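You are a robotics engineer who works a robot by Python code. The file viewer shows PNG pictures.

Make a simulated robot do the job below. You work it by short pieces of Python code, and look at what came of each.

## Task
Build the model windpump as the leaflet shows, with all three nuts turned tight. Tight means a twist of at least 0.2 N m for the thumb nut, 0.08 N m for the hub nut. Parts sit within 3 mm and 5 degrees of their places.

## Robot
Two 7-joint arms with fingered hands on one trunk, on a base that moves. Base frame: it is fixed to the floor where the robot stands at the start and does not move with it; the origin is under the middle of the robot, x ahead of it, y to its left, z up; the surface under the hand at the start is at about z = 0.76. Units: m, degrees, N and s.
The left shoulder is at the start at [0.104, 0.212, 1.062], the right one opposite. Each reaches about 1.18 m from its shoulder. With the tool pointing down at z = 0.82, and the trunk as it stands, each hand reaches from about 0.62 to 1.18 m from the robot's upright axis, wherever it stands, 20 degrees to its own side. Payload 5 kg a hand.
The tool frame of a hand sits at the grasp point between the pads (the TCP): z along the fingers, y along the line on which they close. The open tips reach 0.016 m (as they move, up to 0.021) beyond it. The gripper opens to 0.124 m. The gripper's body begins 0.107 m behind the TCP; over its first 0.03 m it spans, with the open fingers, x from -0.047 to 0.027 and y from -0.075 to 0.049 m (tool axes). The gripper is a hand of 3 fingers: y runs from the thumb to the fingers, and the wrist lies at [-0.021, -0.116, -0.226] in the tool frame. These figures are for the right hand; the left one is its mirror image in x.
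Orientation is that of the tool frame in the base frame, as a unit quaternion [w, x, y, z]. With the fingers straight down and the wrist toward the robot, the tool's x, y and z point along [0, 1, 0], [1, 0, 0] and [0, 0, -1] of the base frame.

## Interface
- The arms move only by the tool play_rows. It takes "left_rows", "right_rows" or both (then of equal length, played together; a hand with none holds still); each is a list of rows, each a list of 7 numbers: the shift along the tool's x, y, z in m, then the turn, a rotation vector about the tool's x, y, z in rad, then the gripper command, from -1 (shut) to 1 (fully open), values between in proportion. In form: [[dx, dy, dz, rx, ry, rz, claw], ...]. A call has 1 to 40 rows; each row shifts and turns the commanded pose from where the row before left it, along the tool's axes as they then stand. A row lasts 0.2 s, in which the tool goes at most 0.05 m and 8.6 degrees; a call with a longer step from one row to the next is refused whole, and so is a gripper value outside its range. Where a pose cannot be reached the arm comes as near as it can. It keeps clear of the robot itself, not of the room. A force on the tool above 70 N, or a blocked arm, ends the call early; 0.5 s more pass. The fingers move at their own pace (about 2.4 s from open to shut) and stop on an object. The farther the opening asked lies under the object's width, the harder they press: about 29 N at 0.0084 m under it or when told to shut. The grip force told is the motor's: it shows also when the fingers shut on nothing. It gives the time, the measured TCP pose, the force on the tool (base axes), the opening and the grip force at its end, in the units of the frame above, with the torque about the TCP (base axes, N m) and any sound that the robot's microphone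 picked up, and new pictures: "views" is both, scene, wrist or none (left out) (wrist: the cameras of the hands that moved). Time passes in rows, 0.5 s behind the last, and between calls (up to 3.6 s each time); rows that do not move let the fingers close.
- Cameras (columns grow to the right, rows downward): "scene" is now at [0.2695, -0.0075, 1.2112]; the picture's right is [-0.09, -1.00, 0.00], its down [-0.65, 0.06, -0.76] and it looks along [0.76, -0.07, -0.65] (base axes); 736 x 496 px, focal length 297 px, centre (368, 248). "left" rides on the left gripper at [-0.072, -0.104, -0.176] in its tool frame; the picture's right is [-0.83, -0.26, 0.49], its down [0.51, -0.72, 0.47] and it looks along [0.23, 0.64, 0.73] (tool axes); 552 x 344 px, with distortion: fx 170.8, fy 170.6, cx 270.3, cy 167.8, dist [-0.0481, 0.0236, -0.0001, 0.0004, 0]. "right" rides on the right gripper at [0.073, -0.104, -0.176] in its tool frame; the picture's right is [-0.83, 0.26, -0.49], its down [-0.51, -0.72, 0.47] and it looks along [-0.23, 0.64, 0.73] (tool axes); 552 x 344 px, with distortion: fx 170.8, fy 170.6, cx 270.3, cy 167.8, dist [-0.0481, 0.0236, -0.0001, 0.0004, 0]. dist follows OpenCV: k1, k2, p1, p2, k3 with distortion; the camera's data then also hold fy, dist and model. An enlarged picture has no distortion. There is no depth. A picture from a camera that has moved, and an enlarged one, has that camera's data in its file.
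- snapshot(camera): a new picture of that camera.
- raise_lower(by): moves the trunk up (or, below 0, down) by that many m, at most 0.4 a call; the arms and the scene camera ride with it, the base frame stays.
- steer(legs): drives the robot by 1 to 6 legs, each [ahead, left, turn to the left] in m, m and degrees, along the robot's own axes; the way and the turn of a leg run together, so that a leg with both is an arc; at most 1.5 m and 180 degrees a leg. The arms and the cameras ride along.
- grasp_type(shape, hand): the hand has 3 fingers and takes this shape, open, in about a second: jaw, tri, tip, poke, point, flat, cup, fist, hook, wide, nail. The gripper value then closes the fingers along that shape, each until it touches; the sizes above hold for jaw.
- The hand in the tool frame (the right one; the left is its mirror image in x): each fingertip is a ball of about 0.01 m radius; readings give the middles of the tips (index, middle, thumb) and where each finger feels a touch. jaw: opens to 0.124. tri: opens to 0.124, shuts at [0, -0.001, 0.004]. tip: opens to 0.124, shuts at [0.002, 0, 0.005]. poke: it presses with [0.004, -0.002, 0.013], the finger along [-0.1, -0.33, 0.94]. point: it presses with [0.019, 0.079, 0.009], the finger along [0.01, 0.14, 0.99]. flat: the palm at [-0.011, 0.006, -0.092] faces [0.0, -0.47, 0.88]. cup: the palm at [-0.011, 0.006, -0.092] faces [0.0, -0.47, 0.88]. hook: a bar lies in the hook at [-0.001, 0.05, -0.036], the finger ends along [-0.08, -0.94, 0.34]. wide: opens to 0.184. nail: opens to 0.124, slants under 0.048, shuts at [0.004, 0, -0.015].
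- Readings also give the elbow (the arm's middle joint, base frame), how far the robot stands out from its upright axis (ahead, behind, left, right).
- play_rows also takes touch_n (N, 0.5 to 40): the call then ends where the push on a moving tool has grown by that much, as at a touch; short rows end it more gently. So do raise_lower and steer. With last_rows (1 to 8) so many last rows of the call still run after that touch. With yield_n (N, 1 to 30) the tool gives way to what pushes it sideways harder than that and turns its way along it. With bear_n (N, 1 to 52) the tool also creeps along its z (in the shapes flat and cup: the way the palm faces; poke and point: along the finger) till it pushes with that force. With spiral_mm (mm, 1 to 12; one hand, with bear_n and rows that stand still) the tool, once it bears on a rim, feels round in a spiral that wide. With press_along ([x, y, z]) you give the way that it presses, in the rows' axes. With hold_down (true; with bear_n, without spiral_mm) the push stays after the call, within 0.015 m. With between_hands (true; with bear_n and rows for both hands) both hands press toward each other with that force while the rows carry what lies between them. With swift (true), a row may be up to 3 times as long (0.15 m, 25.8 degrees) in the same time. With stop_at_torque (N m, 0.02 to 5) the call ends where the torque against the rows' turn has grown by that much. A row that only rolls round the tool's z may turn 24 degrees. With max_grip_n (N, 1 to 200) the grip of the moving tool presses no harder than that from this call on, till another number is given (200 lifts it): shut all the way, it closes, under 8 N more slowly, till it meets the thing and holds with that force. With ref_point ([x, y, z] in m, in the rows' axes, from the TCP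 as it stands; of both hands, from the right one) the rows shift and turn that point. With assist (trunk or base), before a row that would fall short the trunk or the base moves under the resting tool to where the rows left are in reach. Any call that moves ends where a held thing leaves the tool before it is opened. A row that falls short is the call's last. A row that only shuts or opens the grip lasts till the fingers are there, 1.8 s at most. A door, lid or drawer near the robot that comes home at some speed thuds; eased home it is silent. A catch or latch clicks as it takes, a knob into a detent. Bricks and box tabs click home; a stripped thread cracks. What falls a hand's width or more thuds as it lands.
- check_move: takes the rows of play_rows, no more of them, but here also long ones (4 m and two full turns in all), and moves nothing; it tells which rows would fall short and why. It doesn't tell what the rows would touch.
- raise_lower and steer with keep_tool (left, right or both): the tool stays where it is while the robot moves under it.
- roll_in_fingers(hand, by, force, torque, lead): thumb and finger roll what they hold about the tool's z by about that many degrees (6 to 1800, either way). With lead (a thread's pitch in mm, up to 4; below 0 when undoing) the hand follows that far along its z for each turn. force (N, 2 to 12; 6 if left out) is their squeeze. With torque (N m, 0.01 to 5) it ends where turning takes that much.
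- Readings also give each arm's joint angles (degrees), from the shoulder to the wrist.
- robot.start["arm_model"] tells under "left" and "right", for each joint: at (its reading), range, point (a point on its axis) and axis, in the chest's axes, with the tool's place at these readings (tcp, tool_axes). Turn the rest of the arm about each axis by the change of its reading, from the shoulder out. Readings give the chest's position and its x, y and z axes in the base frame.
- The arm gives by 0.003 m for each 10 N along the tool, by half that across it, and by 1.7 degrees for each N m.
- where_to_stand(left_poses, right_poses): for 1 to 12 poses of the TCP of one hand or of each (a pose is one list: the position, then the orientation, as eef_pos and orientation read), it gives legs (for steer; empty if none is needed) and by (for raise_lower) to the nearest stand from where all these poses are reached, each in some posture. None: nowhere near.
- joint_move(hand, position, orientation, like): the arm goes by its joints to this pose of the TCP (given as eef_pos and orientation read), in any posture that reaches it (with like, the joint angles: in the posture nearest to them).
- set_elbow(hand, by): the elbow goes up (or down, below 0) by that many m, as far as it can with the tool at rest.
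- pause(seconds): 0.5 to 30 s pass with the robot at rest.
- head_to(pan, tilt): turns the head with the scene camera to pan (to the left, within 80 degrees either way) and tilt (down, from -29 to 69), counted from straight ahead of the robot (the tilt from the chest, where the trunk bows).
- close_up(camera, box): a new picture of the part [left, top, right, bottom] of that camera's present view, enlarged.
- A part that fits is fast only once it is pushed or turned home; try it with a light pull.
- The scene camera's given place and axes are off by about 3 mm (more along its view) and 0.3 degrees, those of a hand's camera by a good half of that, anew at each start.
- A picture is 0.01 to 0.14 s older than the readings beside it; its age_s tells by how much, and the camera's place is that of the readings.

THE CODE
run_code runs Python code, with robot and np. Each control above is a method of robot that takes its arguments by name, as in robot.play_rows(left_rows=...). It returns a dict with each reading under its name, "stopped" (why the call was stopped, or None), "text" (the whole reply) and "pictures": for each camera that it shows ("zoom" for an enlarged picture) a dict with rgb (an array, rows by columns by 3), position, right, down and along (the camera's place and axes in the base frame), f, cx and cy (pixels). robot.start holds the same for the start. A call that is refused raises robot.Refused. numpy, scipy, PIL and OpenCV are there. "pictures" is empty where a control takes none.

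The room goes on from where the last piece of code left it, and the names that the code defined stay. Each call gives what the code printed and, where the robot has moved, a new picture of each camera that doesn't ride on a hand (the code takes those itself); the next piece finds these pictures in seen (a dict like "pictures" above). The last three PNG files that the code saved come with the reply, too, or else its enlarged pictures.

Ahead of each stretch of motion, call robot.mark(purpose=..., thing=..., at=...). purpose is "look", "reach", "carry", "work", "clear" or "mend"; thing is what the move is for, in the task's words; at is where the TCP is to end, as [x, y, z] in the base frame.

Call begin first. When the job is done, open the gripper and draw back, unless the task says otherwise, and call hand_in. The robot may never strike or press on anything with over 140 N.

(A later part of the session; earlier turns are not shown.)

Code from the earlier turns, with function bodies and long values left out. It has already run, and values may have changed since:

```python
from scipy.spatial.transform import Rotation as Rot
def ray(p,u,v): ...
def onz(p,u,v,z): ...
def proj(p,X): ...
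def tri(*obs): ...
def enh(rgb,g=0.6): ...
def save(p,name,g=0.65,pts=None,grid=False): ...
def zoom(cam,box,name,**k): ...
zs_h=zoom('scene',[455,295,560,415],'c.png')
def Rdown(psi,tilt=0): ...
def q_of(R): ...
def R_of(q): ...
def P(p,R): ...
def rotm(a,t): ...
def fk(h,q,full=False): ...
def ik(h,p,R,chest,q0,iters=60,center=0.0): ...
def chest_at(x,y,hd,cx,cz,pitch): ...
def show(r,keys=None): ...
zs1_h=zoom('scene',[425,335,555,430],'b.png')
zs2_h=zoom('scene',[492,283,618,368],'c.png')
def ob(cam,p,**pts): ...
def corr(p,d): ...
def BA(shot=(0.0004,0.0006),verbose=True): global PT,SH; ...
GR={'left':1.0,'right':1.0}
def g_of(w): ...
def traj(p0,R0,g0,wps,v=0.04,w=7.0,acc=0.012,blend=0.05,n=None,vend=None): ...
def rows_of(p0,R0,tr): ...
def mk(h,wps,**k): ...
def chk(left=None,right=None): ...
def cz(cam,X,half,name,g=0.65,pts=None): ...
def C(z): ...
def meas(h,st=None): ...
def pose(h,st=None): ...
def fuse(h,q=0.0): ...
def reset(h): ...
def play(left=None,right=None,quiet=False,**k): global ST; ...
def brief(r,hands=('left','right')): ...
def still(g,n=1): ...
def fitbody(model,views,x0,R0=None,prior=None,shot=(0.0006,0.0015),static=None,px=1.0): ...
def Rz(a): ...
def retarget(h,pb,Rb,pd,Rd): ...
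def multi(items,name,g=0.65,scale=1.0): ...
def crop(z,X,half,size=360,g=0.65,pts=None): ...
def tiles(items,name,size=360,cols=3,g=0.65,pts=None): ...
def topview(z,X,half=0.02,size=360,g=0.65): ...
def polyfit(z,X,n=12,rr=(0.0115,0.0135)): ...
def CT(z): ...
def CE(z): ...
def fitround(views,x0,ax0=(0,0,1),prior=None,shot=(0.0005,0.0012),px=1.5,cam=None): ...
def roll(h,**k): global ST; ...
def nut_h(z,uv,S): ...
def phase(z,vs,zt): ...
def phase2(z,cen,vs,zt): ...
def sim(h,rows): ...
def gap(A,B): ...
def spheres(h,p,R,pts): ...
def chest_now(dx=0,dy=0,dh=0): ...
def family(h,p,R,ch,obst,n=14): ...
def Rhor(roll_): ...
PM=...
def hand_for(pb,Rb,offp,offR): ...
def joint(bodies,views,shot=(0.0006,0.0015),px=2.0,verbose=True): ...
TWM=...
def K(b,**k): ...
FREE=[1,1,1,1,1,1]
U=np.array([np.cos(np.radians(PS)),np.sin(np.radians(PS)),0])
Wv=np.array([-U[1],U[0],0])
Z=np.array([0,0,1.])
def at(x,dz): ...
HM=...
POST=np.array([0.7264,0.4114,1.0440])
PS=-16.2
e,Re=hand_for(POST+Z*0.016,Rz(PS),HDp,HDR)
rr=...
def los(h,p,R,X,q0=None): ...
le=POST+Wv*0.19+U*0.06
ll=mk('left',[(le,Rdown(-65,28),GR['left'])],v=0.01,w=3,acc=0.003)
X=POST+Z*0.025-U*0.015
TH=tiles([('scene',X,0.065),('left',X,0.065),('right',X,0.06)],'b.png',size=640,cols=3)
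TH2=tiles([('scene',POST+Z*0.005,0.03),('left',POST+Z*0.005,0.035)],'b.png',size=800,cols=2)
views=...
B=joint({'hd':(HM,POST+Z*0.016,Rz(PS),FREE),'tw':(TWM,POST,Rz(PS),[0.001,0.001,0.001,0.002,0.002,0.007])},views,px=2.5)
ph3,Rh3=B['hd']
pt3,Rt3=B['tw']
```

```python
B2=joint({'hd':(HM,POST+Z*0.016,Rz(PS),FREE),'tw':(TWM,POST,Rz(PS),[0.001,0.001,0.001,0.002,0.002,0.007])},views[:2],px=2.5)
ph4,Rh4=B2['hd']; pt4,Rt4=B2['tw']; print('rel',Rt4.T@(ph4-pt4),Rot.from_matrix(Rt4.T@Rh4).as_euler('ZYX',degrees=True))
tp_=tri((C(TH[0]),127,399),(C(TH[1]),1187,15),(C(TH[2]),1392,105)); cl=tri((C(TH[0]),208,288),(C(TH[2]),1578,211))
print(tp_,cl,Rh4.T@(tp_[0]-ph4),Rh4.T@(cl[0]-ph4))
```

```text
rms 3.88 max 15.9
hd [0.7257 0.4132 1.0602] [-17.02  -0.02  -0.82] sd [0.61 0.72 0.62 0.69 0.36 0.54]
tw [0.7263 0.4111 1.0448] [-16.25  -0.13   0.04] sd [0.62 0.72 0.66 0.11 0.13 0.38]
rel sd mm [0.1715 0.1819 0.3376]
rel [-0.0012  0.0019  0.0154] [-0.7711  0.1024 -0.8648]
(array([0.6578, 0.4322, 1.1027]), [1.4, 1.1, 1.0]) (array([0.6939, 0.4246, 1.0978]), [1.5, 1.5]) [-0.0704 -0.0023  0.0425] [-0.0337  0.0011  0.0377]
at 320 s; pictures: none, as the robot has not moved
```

```python
def resid(B,models,views):
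    for z,o in views:
        c=C(z); out={}
        for (b,k),uv in o.items():
            m=models[b][k]
            if isinstance(m,list):
                q=proj(c,np.array([B[b][0]+B[b][1]@np.array(a) for a in m])); d=q[1]-q[0]; n=np.array([d[1],-d[0]])/np.linalg.norm(d)
                out[b+k]=[round(float(n@(w-q[0])),0) for w in np.atleast_2d(uv)]
            else: out[b+k]=(np.array(uv)-proj(c,B[b][0]+B[b][1]@np.array(m))).round().tolist()
        print(z['cam'],out)
resid(B2,dict(hd=HM,tw=TWM),views)
```

```text
scene {'hdsNL': [-1.0, 17.0], 'hdsNR': [7.0, 18.0], 'hdsFR': [4.0, 14.0], 'hdeNL': [7.0], 'hdeFR': [0.0], 'twtop': [2.0, 19.0], 'tweNL': [1.0, 8.0], 'tweNR': [3.0, 3.0], 'tweFR': [7.0, 2.0]}
left {'hdsFL': [-11.0, -1.0], 'hdsNL': [-11.0, -3.0], 'hdsNR': [-9.0, -6.0], 'hdeFL': [8.0], 'hdeNR': [7.0], 'hdeNL': [8.0], 'twtop': [6.0, -12.0], 'tweFL': [5.0, 13.0], 'tweNL': [11.0, 11.0], 'tweNR': [9.0, 9.0]}
scene {'hdtip': [9.0, 11.0], 'hdcol': [6.0, 14.0]}
left {'hdtip': [-2.0, 7.0], 'hdaxis': [3.0, 4.0]}
right {'hdtip': [-10.0, 22.0], 'hdaxis': [-23.0, -21.0]}
at 320 s; pictures: none, as the robot has not moved
```

```python
p,R=pose('right'); R2=Rz(0.4)@R
d=U*0.0011-Wv*0.002
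zs_=[0.002,0.006,0.010,0.012,0.0135,0.015,0.0165,0.018,0.020,0.023,0.027,0.031,0.035,0.039,0.042,0.044,0.046]
rows=rows_of(p,R,[(p+d*min(1,(i+1)/2)-Z*z,R2,-1) for i,z in enumerate(zs_)])
r=play(right=rows,touch_n=4); print(p-pose('right')[0])
X=POST+Z*0.0-U*0.015
TH=tiles([('scene',X,0.065),('left',X,0.065)],'b.png',size=700,cols=2)
```

```text
t 324.4 stopped: stopped in row 17 (right hand): the force on the tool changed by as much as was asked; the commanded pose now lies on the row's line, as far along as the tool got
  > stopped in row 17 (right hand): the force on the tool changed by as much as was asked; the commanded pose now lies on the row's line, as far along as the tool got
right [0.7168 0.4118 1.0657] yhead 74.13 z [ 0.  0. -1.] F [1.4, 0.7, -0.8] T [0.0, 0.0, -0.03] open 0.0281 gf 18.6 q [119.7, 16.7, -90.3, 101.4, 93.3, -53.1, 0.9]
    right_fingertips [[0.009, 0.0228, 0.003], [-0.0156, 0.0229, 0.0038], [0.0008, -0.0238, 0.0028]]
    right_touch [[0.0081, 0.0164, 0.0051], [-0.0154, 0.0166, 0.0049], [0.0016, -0.0157, 0.0033]]
    right joints allow a turn about the tool's z of [170.0, -170.0]
  est right [0.7168 0.4118 1.0657] sd 0.8
[0.0014 0.0028 0.0408]
at 324 s; pictures: scene, b.png
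```

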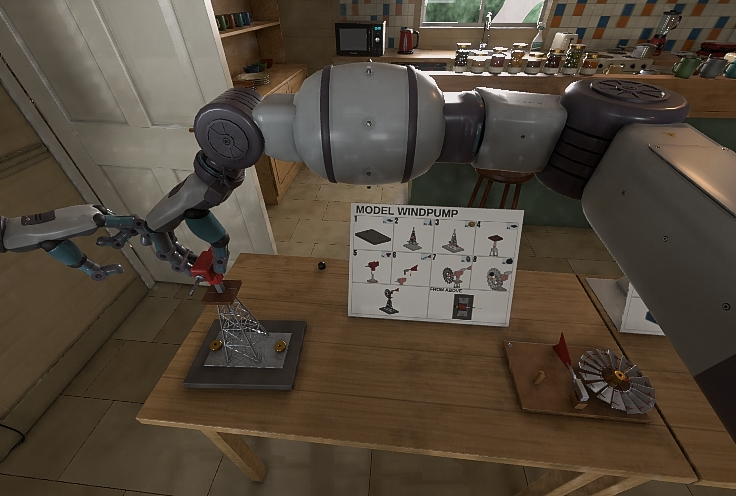

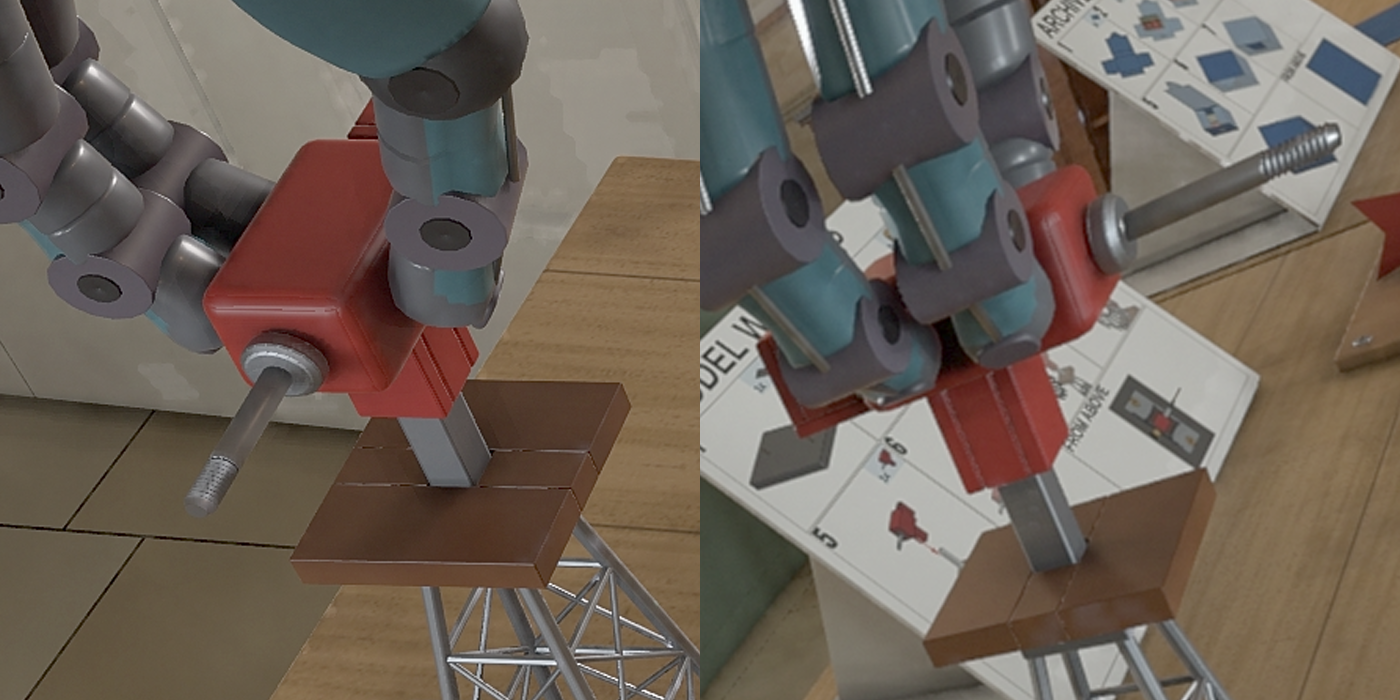

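```python
robot.mark(purpose='work',thing='head',at=[0.717,0.412,1.063])
r=play(right=still(-1,5),bear_n=9)
TH2=tiles([('scene',POST-Z*0.03,0.035),('left',POST-Z*0.03,0.04)],'b.png',size=700,cols=2)
```

```text
t 325.5 stopped: None
right [0.7165 0.4124 1.0629] yhead 74.02 z [ 0.0003  0.002  -1.    ] F [3.1, -0.6, 7.4] T [-0.01, -0.04, -0.02] open 0.0286 gf 18.1 q [119.4, 16.7, -90.4, 101.5, 92.8, -52.9, 1.1]
    right_mean force [2.78, -0.88, 5.43]
    right_fingertips [[0.009, 0.0228, 0.003], [-0.0156, 0.0229, 0.0038], [0.0008, -0.0238, 0.0028]]
    right_touch [[0.0098, 0.0158, 0.0033], [-0.0149, 0.0155, 0.0042], [0.0007, -0.016, 0.0028]]
    right joints allow a turn about the tool's z of [170.0, -170.0]
  est right [0.7165 0.4124 1.0629] sd 0.8
at 326 s; pictures: scene, b.png
```

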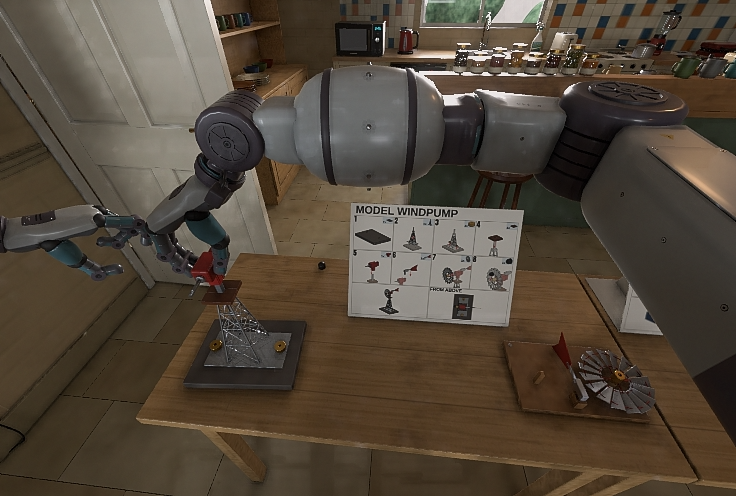

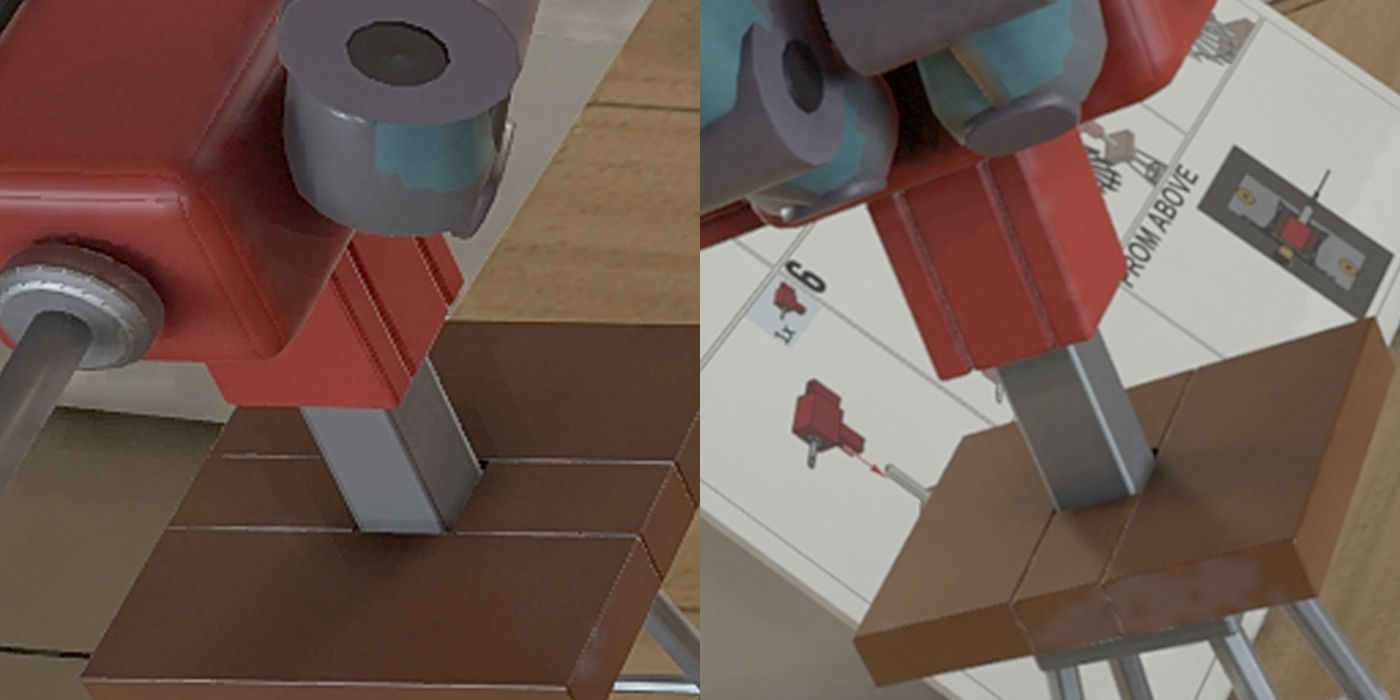

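```python
B=joint({'hd':(HM,POST-Z*0.028,Rz(PS),[1,1,1,0.02,0.02,0.03]),'pl':(PM,POST-Z*0.054,Rz(PS),[1,1,1,0.01,0.01,0.05])},
 [(TH2[0],{**K('hd',sNL=(227,405),sNR=(397,408),sFR=(463,279)),**K('pl',h3=(357,531),h2=(447,534),h1=(487,462),c3=(83,677),c2=(568,685))}),
  (TH2[1],{**K('hd',sFL=(941,379),sNL=(1090,340),sNR=(1127,277)),**K('pl',c4=(852,640),c3=(1293,540),c2=(1371,318),c1=(963,437))})],px=2.5)
print('socket above platform',(B['hd'][0]-B['pl'][0])*1000)
TT=tiles([('scene',[0.49,-0.272,0.80],0.09),('scene',[0.435,-0.252,0.80],0.04)],'b.png',size=800,cols=2)
```

```text
rms 2.04 max 5.2
hd [0.7265 0.4115 1.0177] [-16.1   -2.29   1.08] sd [0.77 0.98 0.79 0.84 1.   0.72]
pl [0.7256 0.4112 0.9922] [-16.1   -0.12  -0.16] sd [0.77 0.97 0.83 0.31 0.34 0.26]
rel sd mm [0.2148 0.2257 0.2606]
socket above platform [ 0.8636  0.3551 25.5158]
at 326 s; pictures: b.png
```

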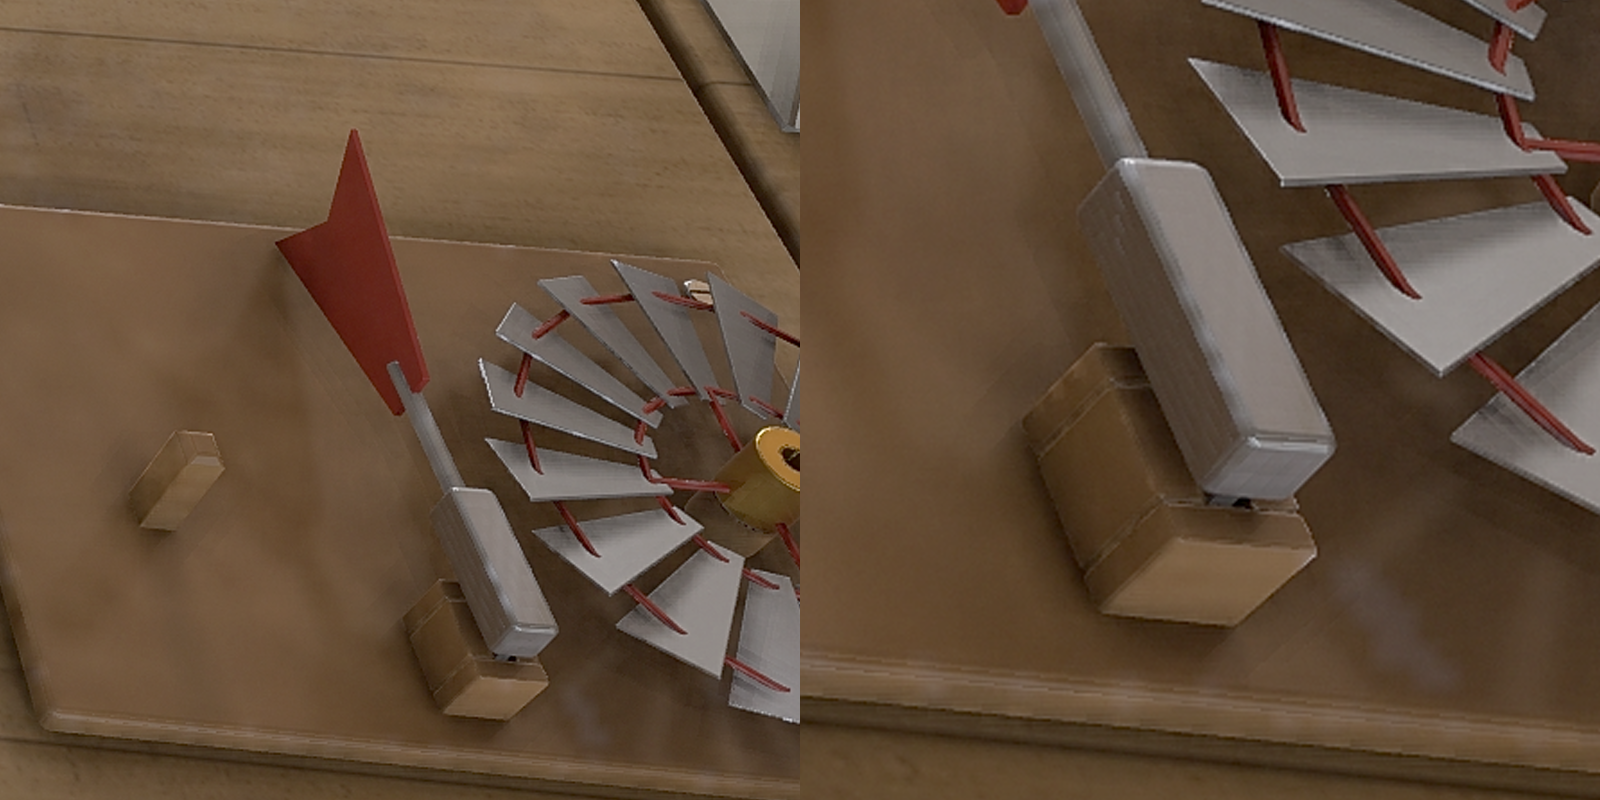

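```python
a,b,c_,d_=C(zs_h),C(zs1_h),C(zs2_h),C(TT[1])
tRL=tri((a,455,281),(b,311,284),(c_,299,255),(d_,1118,159)); tRR=tri((a,486,287),(b,340,290),(c_,324,256),(d_,1205,166))
tFL=tri((a,469,380),(b,313,377),(c_,332,336),(d_,1249,438)); tFR=tri((a,504,388),(b,345,385),(c_,359,333),(d_,1334,442))
print(tRL,tRR,tFL,tFR,sep='\n')
TB=(tRL[0]+tRR[0]+tFL[0]+tFR[0])/4; v=PT['vt']-TB; TY=np.degrees(np.arctan2(v[1],v[0])); print(TB,TY)
Rt=Rz(TY); Rg=Rdown(TY+90)
tg=TB+Rt@np.array([-0.004,0.0005,0]); tg[2]=TB[2]-0.0065+0.004
robot.mark(purpose='clear',thing='head',at=[0.716,0.41,1.12])
g=g_of(0.05)
r=play(right=still(g,1),quiet=True)
p,R=pose('right')
robot.mark(purpose='reach',thing='tail',at=[float(x) for x in tg])
rr=mk('right',[(p+Z*0.075,None,g),([0.60,0.20,1.13],Rg,g),(tg+Z*0.13+[0.005,0.02,0],Rg,g_of(0.034)),(tg+Z*0.05,Rg,g_of(0.034))],v=0.038,acc=0.007,blend=0.06)
for row in rr[:8]: row[6]=g
for row in rr[8:]: row[6]=g_of(0.034)
print(len(rr)); chk(right=rr)
r=play(right=rr)
TT2=tiles([('scene',TB,0.05),('right',TB,0.05)],'a.png',size=800,cols=2,pts=[tRL[0],tRR[0],tFL[0],tFR[0]])
TS=tiles([('scene',POST+Z*0.012-U*0.01,0.07),('left',POST+Z*0.012-U*0.01,0.07)],'b.png',size=900,cols=2)
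```

```text
(array([ 0.4603, -0.2554,  0.8134]), [0.5, 0.5, 0.4, 0.8])
(array([ 0.4568, -0.2649,  0.8141]), [0.6, 0.4, 0.2, 0.6])
(array([ 0.4261, -0.243 ,  0.8138]), [0.7, 0.5, 1.1, 0.5])
(array([ 0.4229, -0.2531,  0.8144]), [0.8, 0.5, 0.2, 0.3])
[ 0.4415 -0.2541  0.8139] -20.01373459759753
30
every row is in reach
right fingertips at the last pose, as now bent (base frame): [[0.445, -0.218, 0.854], [0.467, -0.227, 0.855], [0.43, -0.288, 0.856]]
t 334.1 stopped: None
right [ 0.4417 -0.2539  0.8581] yhead 70.66 z [-0.0003 -0.002  -1.    ] F [0.3, 0.0, 0.1] T [-0.03, 0.04, -0.01] open 0.0338 gf 0.2 q [99.1, 96.1, -96.7, 115.0, 120.8, -54.7, -79.4]
    right_fingertips [[0.0086, 0.0272, 0.0043], [-0.0148, 0.0263, 0.0037], [-0.0001, -0.0284, 0.0027]]
    right joints allow a turn about the tool's z of [50.0, -140.0]
  est right [ 0.4417 -0.2539  0.8581] sd 0.8
at 334 s; pictures: scene, a.png, b.png
```

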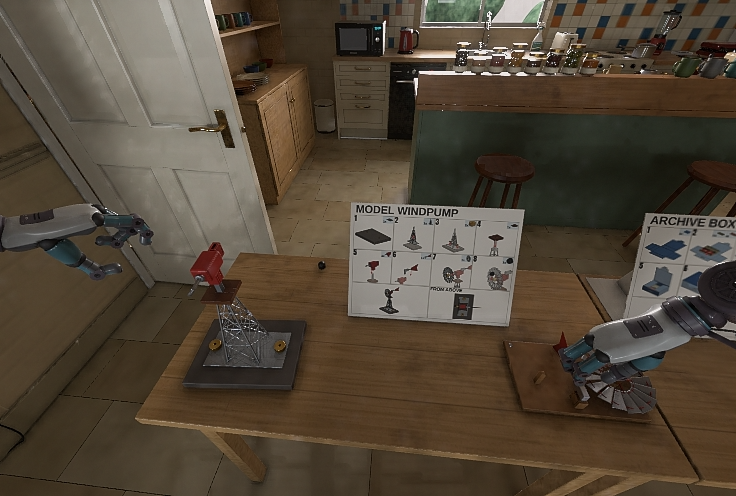

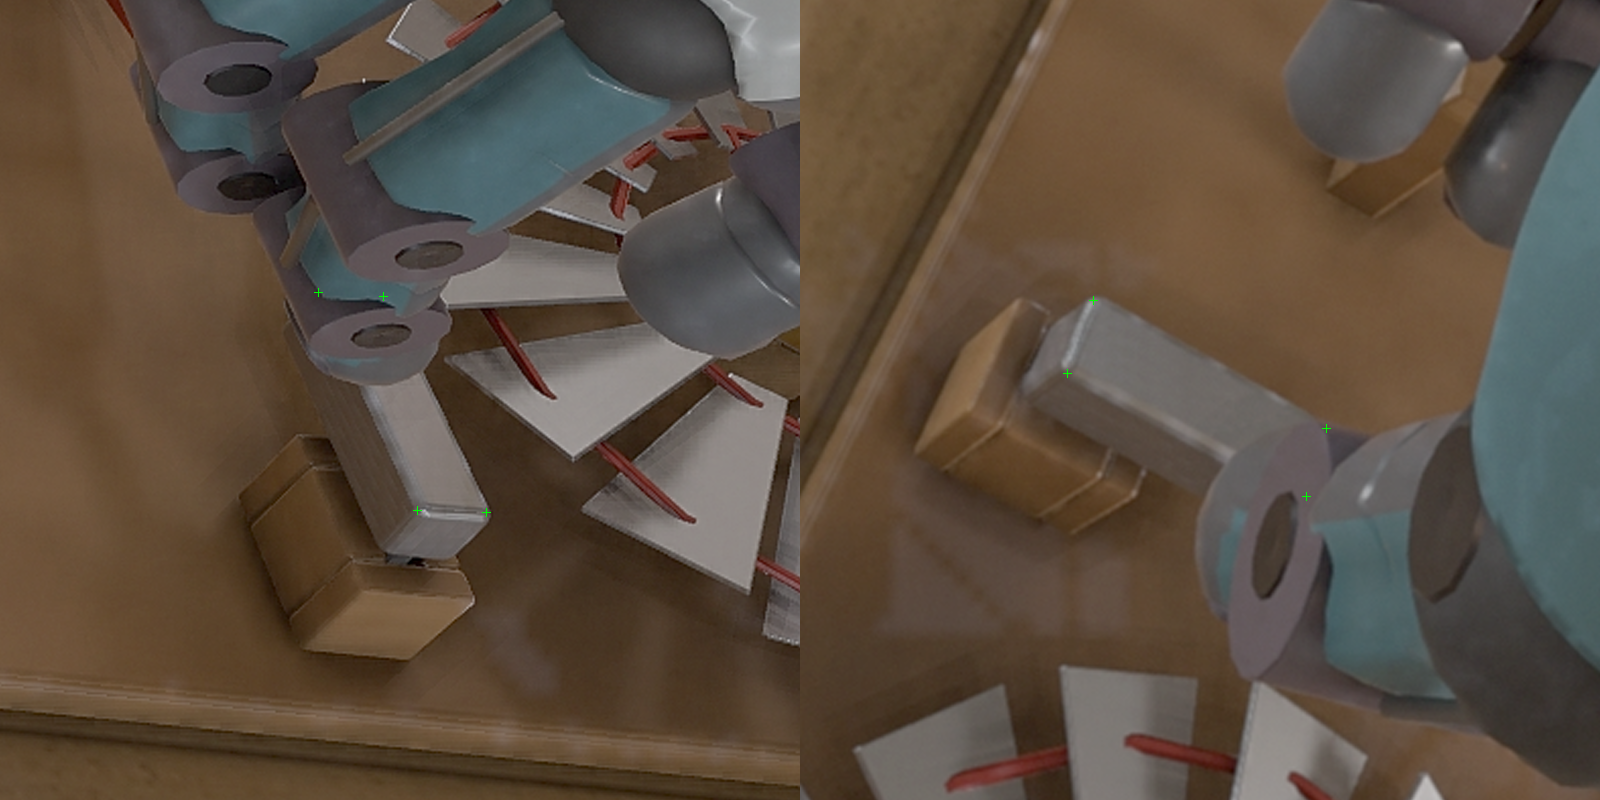

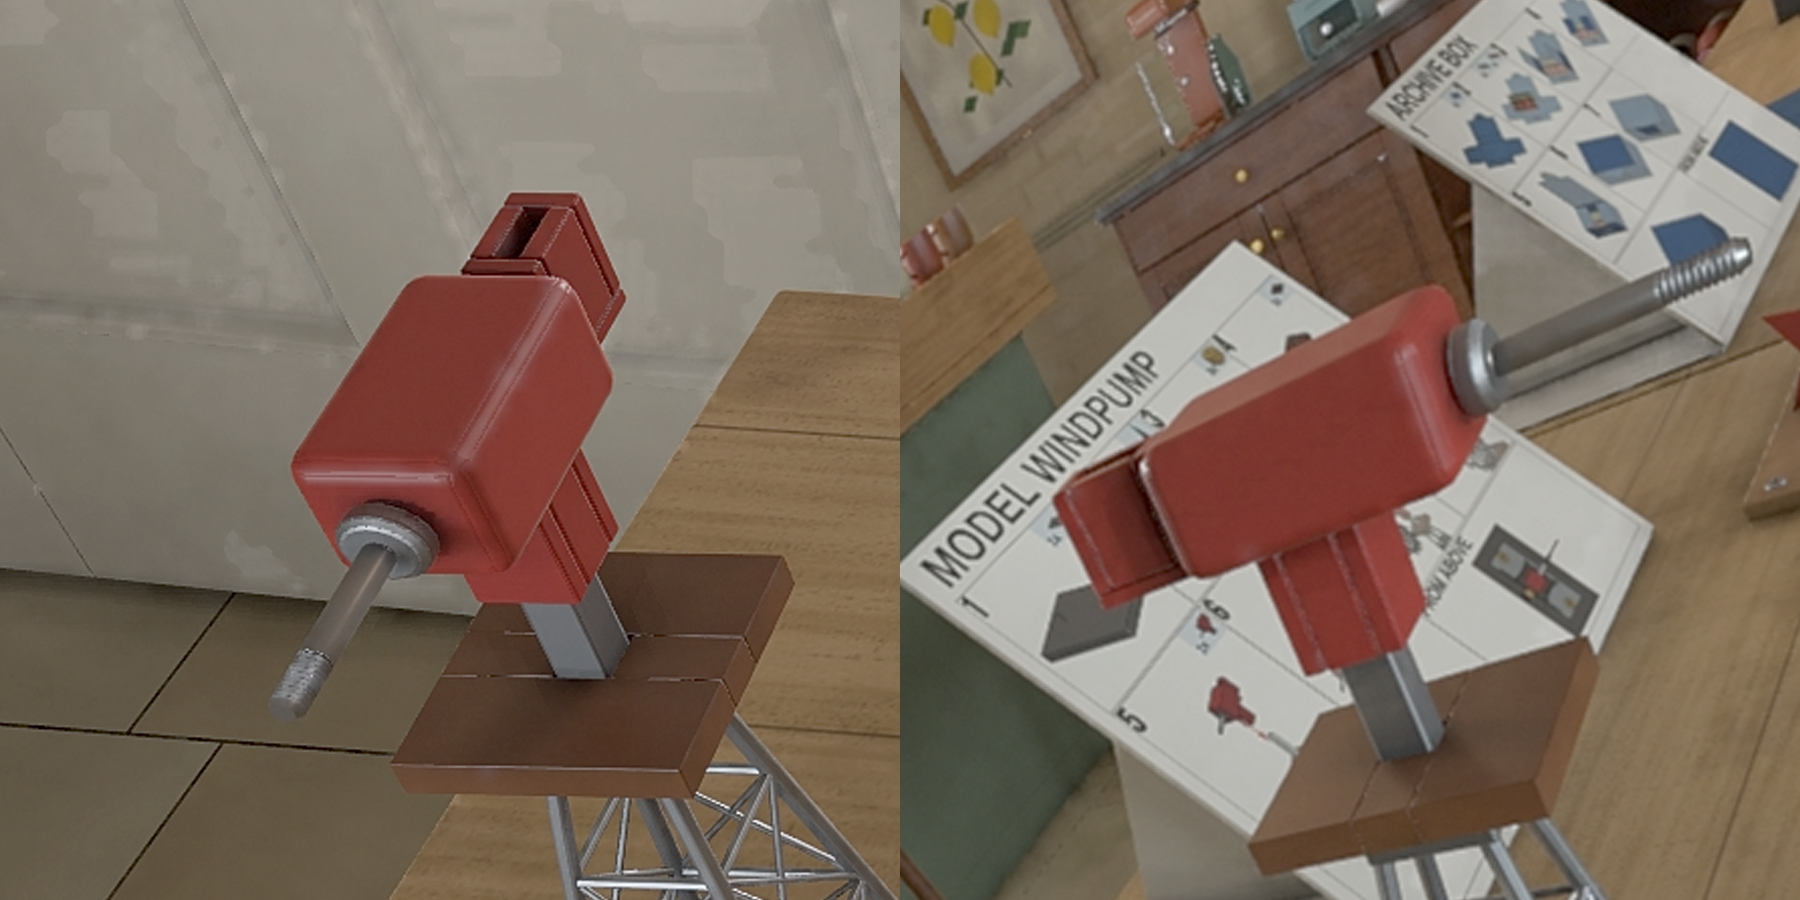

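```python
c=CE(TT2[1]); print(onz(c,1094,298,0.814),tFL[0],onz(c,1067,371,0.814),tFR[0])
print('blade tips',tri((C(TT2[0]),573,459),(C(TT2[1]),1062,667)),tri((C(TT2[0]),444,356),(C(TT2[1]),1197,680)))
g=g_of(0.025)
rows=mk('right',[(tg+Z*0.02,Rg,g),(tg,Rg,g)],v=0.006,acc=0.004,blend=0.005)
for row in rows: row[6]=g
r=play(right=rows,touch_n=3); print(tg)
TT2=tiles([('scene',TB,0.05),('right',TB,0.04)],'a.png',size=800,cols=2,pts=[tRL[0],tRR[0],tFL[0],tFR[0]])
```

```text
[ 0.4229 -0.2435  0.814 ] [ 0.4261 -0.243   0.8138] [ 0.4198 -0.2534  0.814 ] [ 0.4229 -0.2531  0.8144]
blade tips (array([ 0.4295, -0.2852,  0.8008]), [0.1, 0.1]) (array([ 0.4513, -0.2844,  0.793 ]), [0.1, 0.1])
t 336.6 stopped: None
right [ 0.4385 -0.2524  0.8131] yhead 69.61 z [-0.0004 -0.002  -1.    ] F [-1.1, 0.3, 0.5] T [0.03, 0.02, 0.01] open 0.0262 gf 0.1 q [95.6, 94.2, -99.2, 113.3, 121.0, -49.2, -82.1]
    right_fingertips [[0.0087, 0.0225, 0.0054], [-0.0147, 0.0228, 0.0054], [-0.001, -0.0226, 0.0034]]
    right joints allow a turn about the tool's z of [40.0, -140.0]
  est right [ 0.4382 -0.2523  0.8123] sd 0.58
[ 0.4379 -0.2523  0.8114]
at 337 s; pictures: scene, a.png
```

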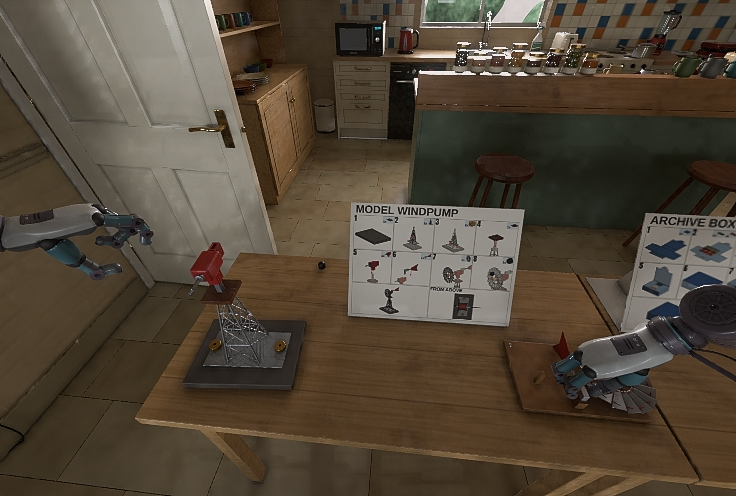

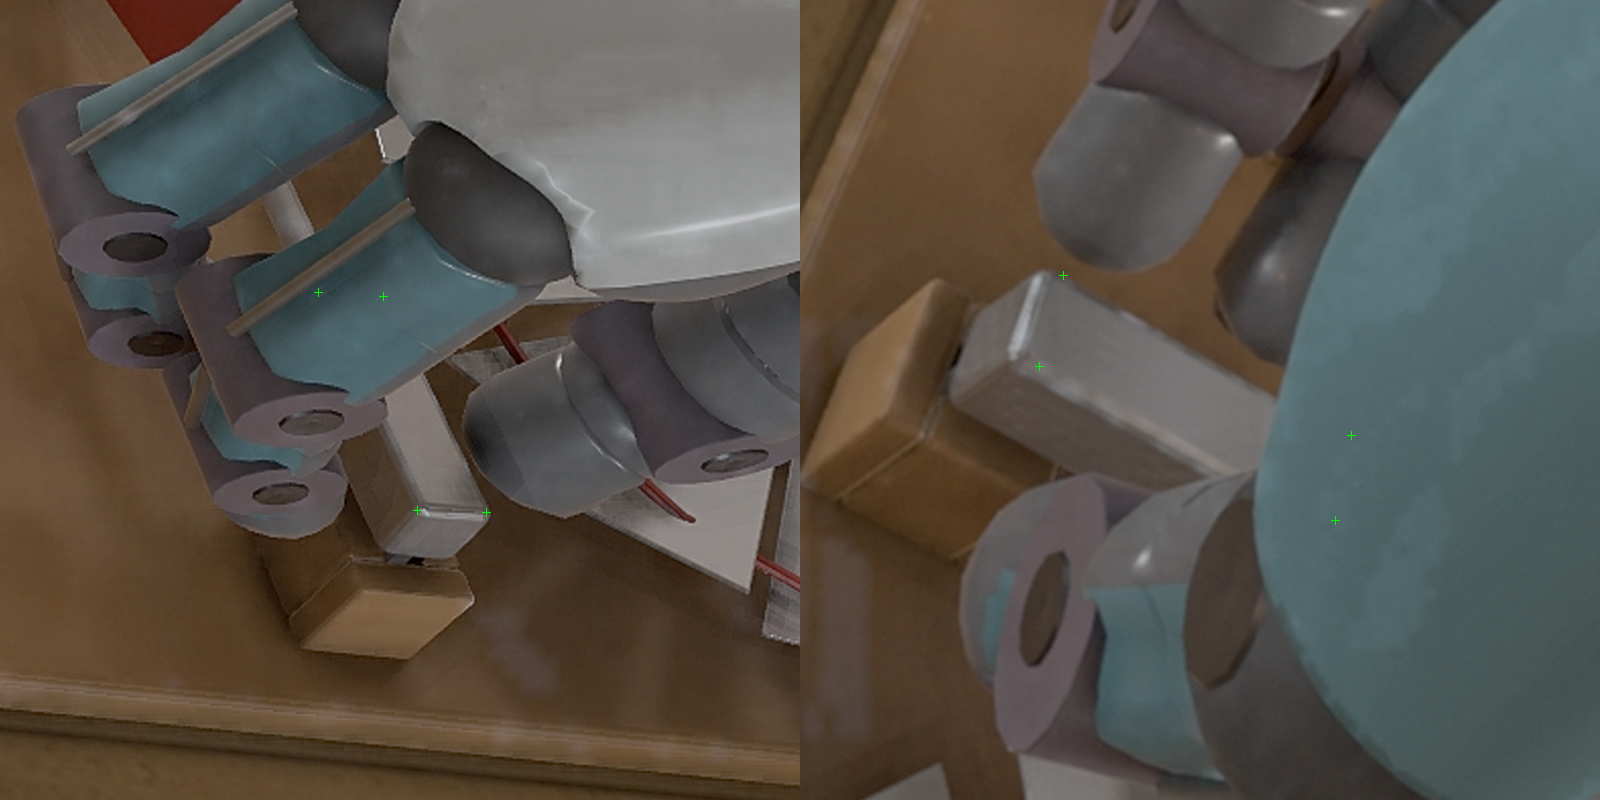

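```python
r=play(right=[[0.001,0,0.0006,0,0,0,g]]+still(-1,3),max_grip_n=18)
robot.mark(purpose='carry',thing='tail',at=[0.77,0.399,1.085])
r=play(right=[[0,0,-d,0,0,0,-1] for d in(0.002,0.004,0.007,0.008,0.008,0.008,0.005)],touch_n=10)
p,R=pose('right')
TT3=tiles([('scene',p+Rt@[0.04,0,-0.015],0.09),('right',p+Rt@[0,0,-0.015],0.04)],'a.png',size=800,cols=2)
```

```text
t 338.5 stopped: None
right [ 0.4385 -0.2517  0.8114] yhead 69.61 z [-0.0004 -0.002  -1.    ] F [0.3, 0.0, 0.5] T [0.02, -0.01, 0.02] open 0.0097 gf 17.5 q [95.5, 94.2, -99.3, 113.3, 121.0, -49.0, -82.2]
    right_mean force [0.1, 0.57, 0.51]
    right_fingertips [[0.008, 0.012, 0.0031], [-0.0153, 0.0116, 0.0043], [-0.0007, -0.0139, 0.0032]]
    right_touch [[0.0083, 0.0051, 0.0036], [-0.0151, 0.0045, 0.0045], [0.0002, -0.007, 0.0035]]
    right joints allow a turn about the tool's z of [40.0, -140.0]
  est right [ 0.4377 -0.2519  0.8116] sd 0.49
t 340.8 stopped: None
right [ 0.4365 -0.2519  0.8514] yhead 69.61 z [-0.0007 -0.0039 -1.    ] F [-0.1, 0.0, -0.6] T [0.02, 0.0, 0.01] open 0.0097 gf 18.0 q [96.6, 96.6, -95.5, 115.7, 120.7, -53.1, -79.1]
    right_fingertips [[0.008, 0.012, 0.0031], [-0.0144, 0.0116, 0.0047], [0.0007, -0.0157, 0.0031]]
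    right_touch [[0.0073, 0.0053, 0.0044], [-0.0155, 0.005, 0.0039], [0.0001, -0.0067, 0.0028]]
    right joints allow a turn about the tool's z of [50.0, -140.0]
  est right [ 0.4373 -0.2519  0.8529] sd 0.46
at 341 s; pictures: scene, a.png
```

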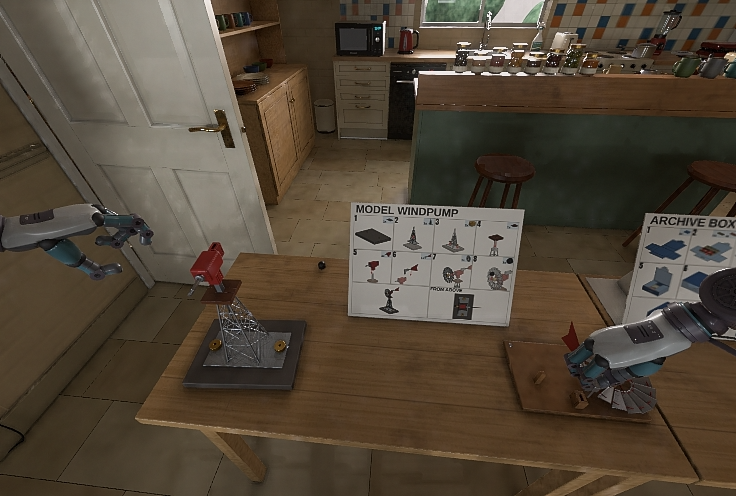

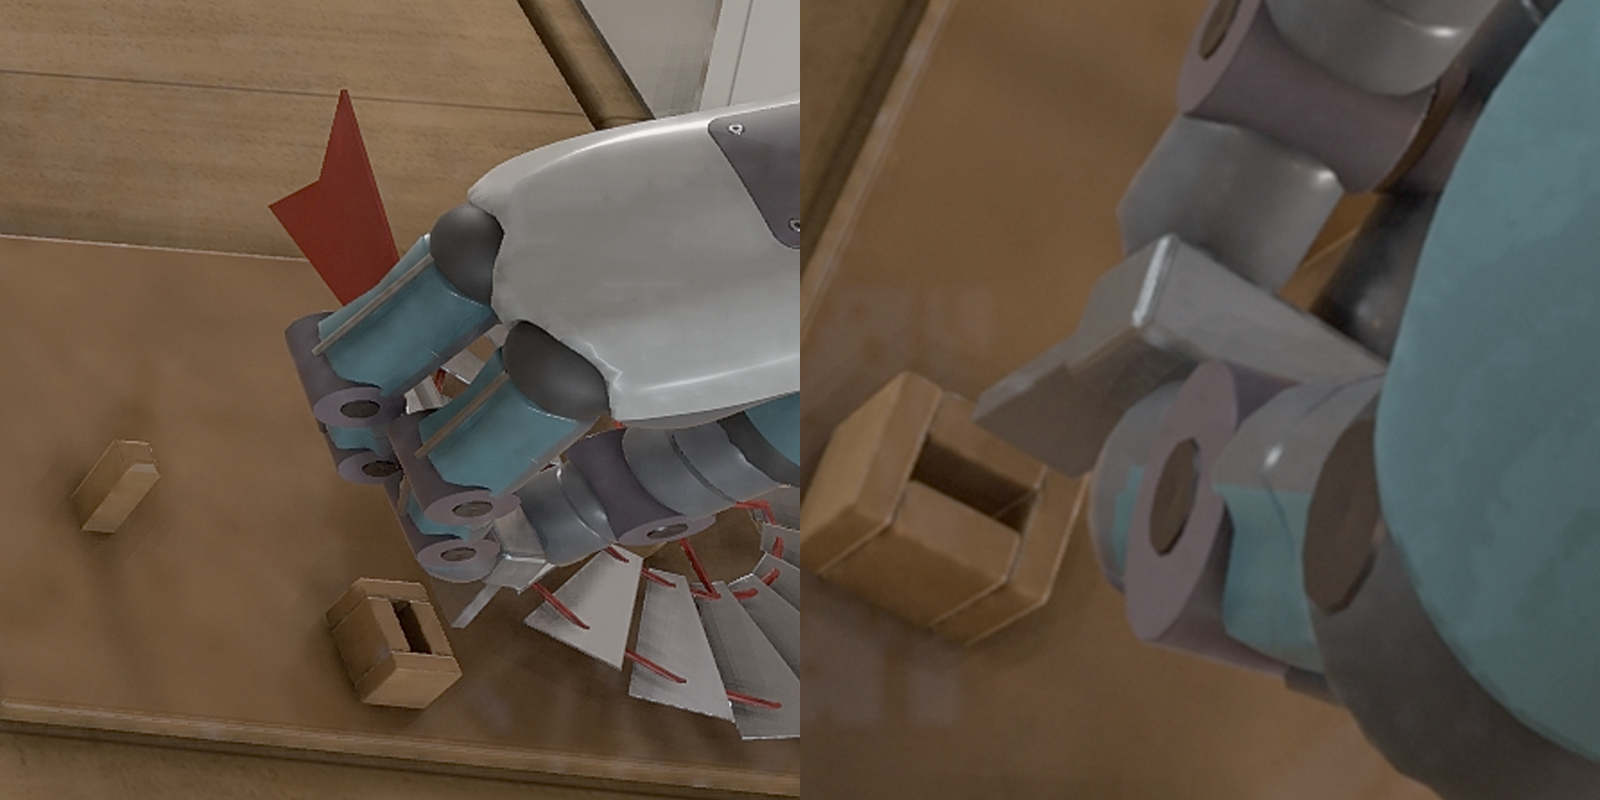

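```python
s_,r_=C(TT3[0]),C(TT3[1])
pf=tri((s_,458,627),(r_,979,410)); print('peg front bottom',pf,'tool',R.T@(pf[0]-p))
print('rear',R.T@(onz(r_,1073,478,pf[0][2])-p),R.T@(onz(r_,975,418,pf[0][2])-p),R.T@(onz(r_,986,398,pf[0][2])-p))
tf=tri((s_,525,561),(r_,1156,280)); print('block top front',R.T@(tf[0]-p),tf[1])
s_,l_=C(TS[0]),C(TS[1])
print('tip',tri((s_,287,712),(l_,1750,253)))
HM.update(bRL=(0.0455,0.0078,0.0562),bRR=(0.0455,-0.0078,0.0562))
B=joint({'hd':(HM,POST-Z*0.028,Rz(PS),[1,1,1,0.05,0.05,0.05]),'pl':(PM,POST-Z*0.054,Rz(PS),[1,1,1,0.01,0.01,0.05])},
 [(TS[0],{**K('hd',sNL=(477,601),sNR=(581,603),sFR=(619,529),tip=(287,712),slot=(522,232),axis=[(380,552),(312,662)]),**K('pl',c3=(391,764),c2=(683,769),c1=(782,556))}),
  (TS[1],{**K('hd',sFL=(1306,674),sNL=(1401,650),sNR=(1427,607),tip=(1750,253),axis=[(1505,358),(1660,288)]),**K('pl',c4=(1250,846),c3=(1535,781),c2=(1585,637),c1=(1320,717))})],px=2.5)
phd,Rhd=B['hd']; SLOT=phd+Rhd@np.array(HM['slot']); print(SLOT,'tip',phd+Rhd@np.array(HM['tip']))
print([Rhd.T@(onz(s_,*uv,SLOT[2])-phd) for uv in[(497,257),(519,258),(548,208),(526,207),(511,193),(580,194)]])
```

```text
peg front bottom (array([ 0.4223, -0.2481,  0.816 ]), [0.2, 0.2]) tool [ 0.0154 -0.0016  0.0368]
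rear [ 0.003  -0.0036  0.0368] [ 0.0156 -0.0027  0.0368] [ 0.0153 -0.      0.0368]
block top front [ 0.0148 -0.0007 -0.0028] [0.0, 0.0]
tip (array([0.6573, 0.43  , 1.0582]), [0.9, 0.9])
rms 1.99 max 4.8
hd [0.7269 0.4103 1.0169] [-16.27  -2.19   0.68] sd [0.73 0.89 0.73 0.43 0.28 0.32]
pl [0.7261 0.41   0.9911] [-15.87  -0.01  -0.01] sd [0.75 0.91 0.82 0.39 0.41 0.37]
rel sd mm [0.2976 0.4178 0.3856]
[0.7573 0.4008 1.0741] tip [0.6575 0.43   1.0585]
[array([0.0235, 0.0006, 0.0564]), array([ 0.0233, -0.0035,  0.0565]), array([ 0.0377, -0.0029,  0.0559]), array([0.0378, 0.0013, 0.0558]), array([0.0418, 0.0059, 0.0556]), array([ 0.0419, -0.0072,  0.0558])]
at 341 s; pictures: none, as the robot has not moved
```

```python
rl=tri((s_,511,193),(l_,1055,499)); print(rl,Rhd.T@(rl[0]-phd))
zs=rl[0][2]
X=np.array([onz(s_,*uv,zs) for uv in[(497,257),(519,258),(548,208),(526,207)]]); SLOT=X.mean(0); print(SLOT)
TLp=np.array([0.0092,-0.0016,0.0368]); TLR=R.T@Rz(TY)
e,Re=hand_for(SLOT+Z*0.012,Rz(PS)@Rot.from_euler('y',-1,degrees=True).as_matrix(),TLp,TLR); print(e)
rr=mk('right',[(p+Z*0.12+[0.0,0.02,0],None,-1),([0.60,0.20,1.16],Re,-1),(e+Z*0.035-Wv*0.025,Re,-1),(e,Re,-1)],v=0.035,acc=0.007,blend=0.07)
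print(len(rr)); chk(right=rr)
r=play(right=rr)
TS2=tiles([('scene',SLOT+Z*0.012,0.035),('left',SLOT+Z*0.012,0.035),('right',SLOT+Z*0.015,0.03)],'a.png',size=660,cols=3)
```

```text
(array([0.7695, 0.4051, 1.073 ]), [0.8, 0.8]) [0.0444 0.0076 0.0544]
[0.7552 0.4012 1.073 ]
[0.7639 0.4004 1.1219]
32
every row is in reach
right fingertips at the last pose, as now bent (base frame): [[0.759, 0.413, 1.12], [0.781, 0.406, 1.12], [0.758, 0.385, 1.121]]
t 347.7 stopped: None
right [0.7631 0.3991 1.1251] yhead 73.56 z [ 0.0139 -0.002  -0.9999] F [0.1, 0.7, -0.2] T [0.02, -0.01, 0.02] open 0.0097 gf 17.9 q [122.0, 15.9, -86.0, 94.3, 98.7, -58.1, -5.3]
    right_fingertips [[0.008, 0.012, 0.0031], [-0.0161, 0.0117, 0.0035], [0.0001, -0.0146, 0.0028]]
    right_touch [[0.0073, 0.0049, 0.0047], [-0.0161, 0.004, 0.0038], [0.0007, -0.0066, 0.0022]]
    right joints allow a turn about the tool's z of [190.0, -150.0]
  est right [0.7632 0.3993 1.1246] sd 0.73
at 348 s; pictures: scene, a.png
```

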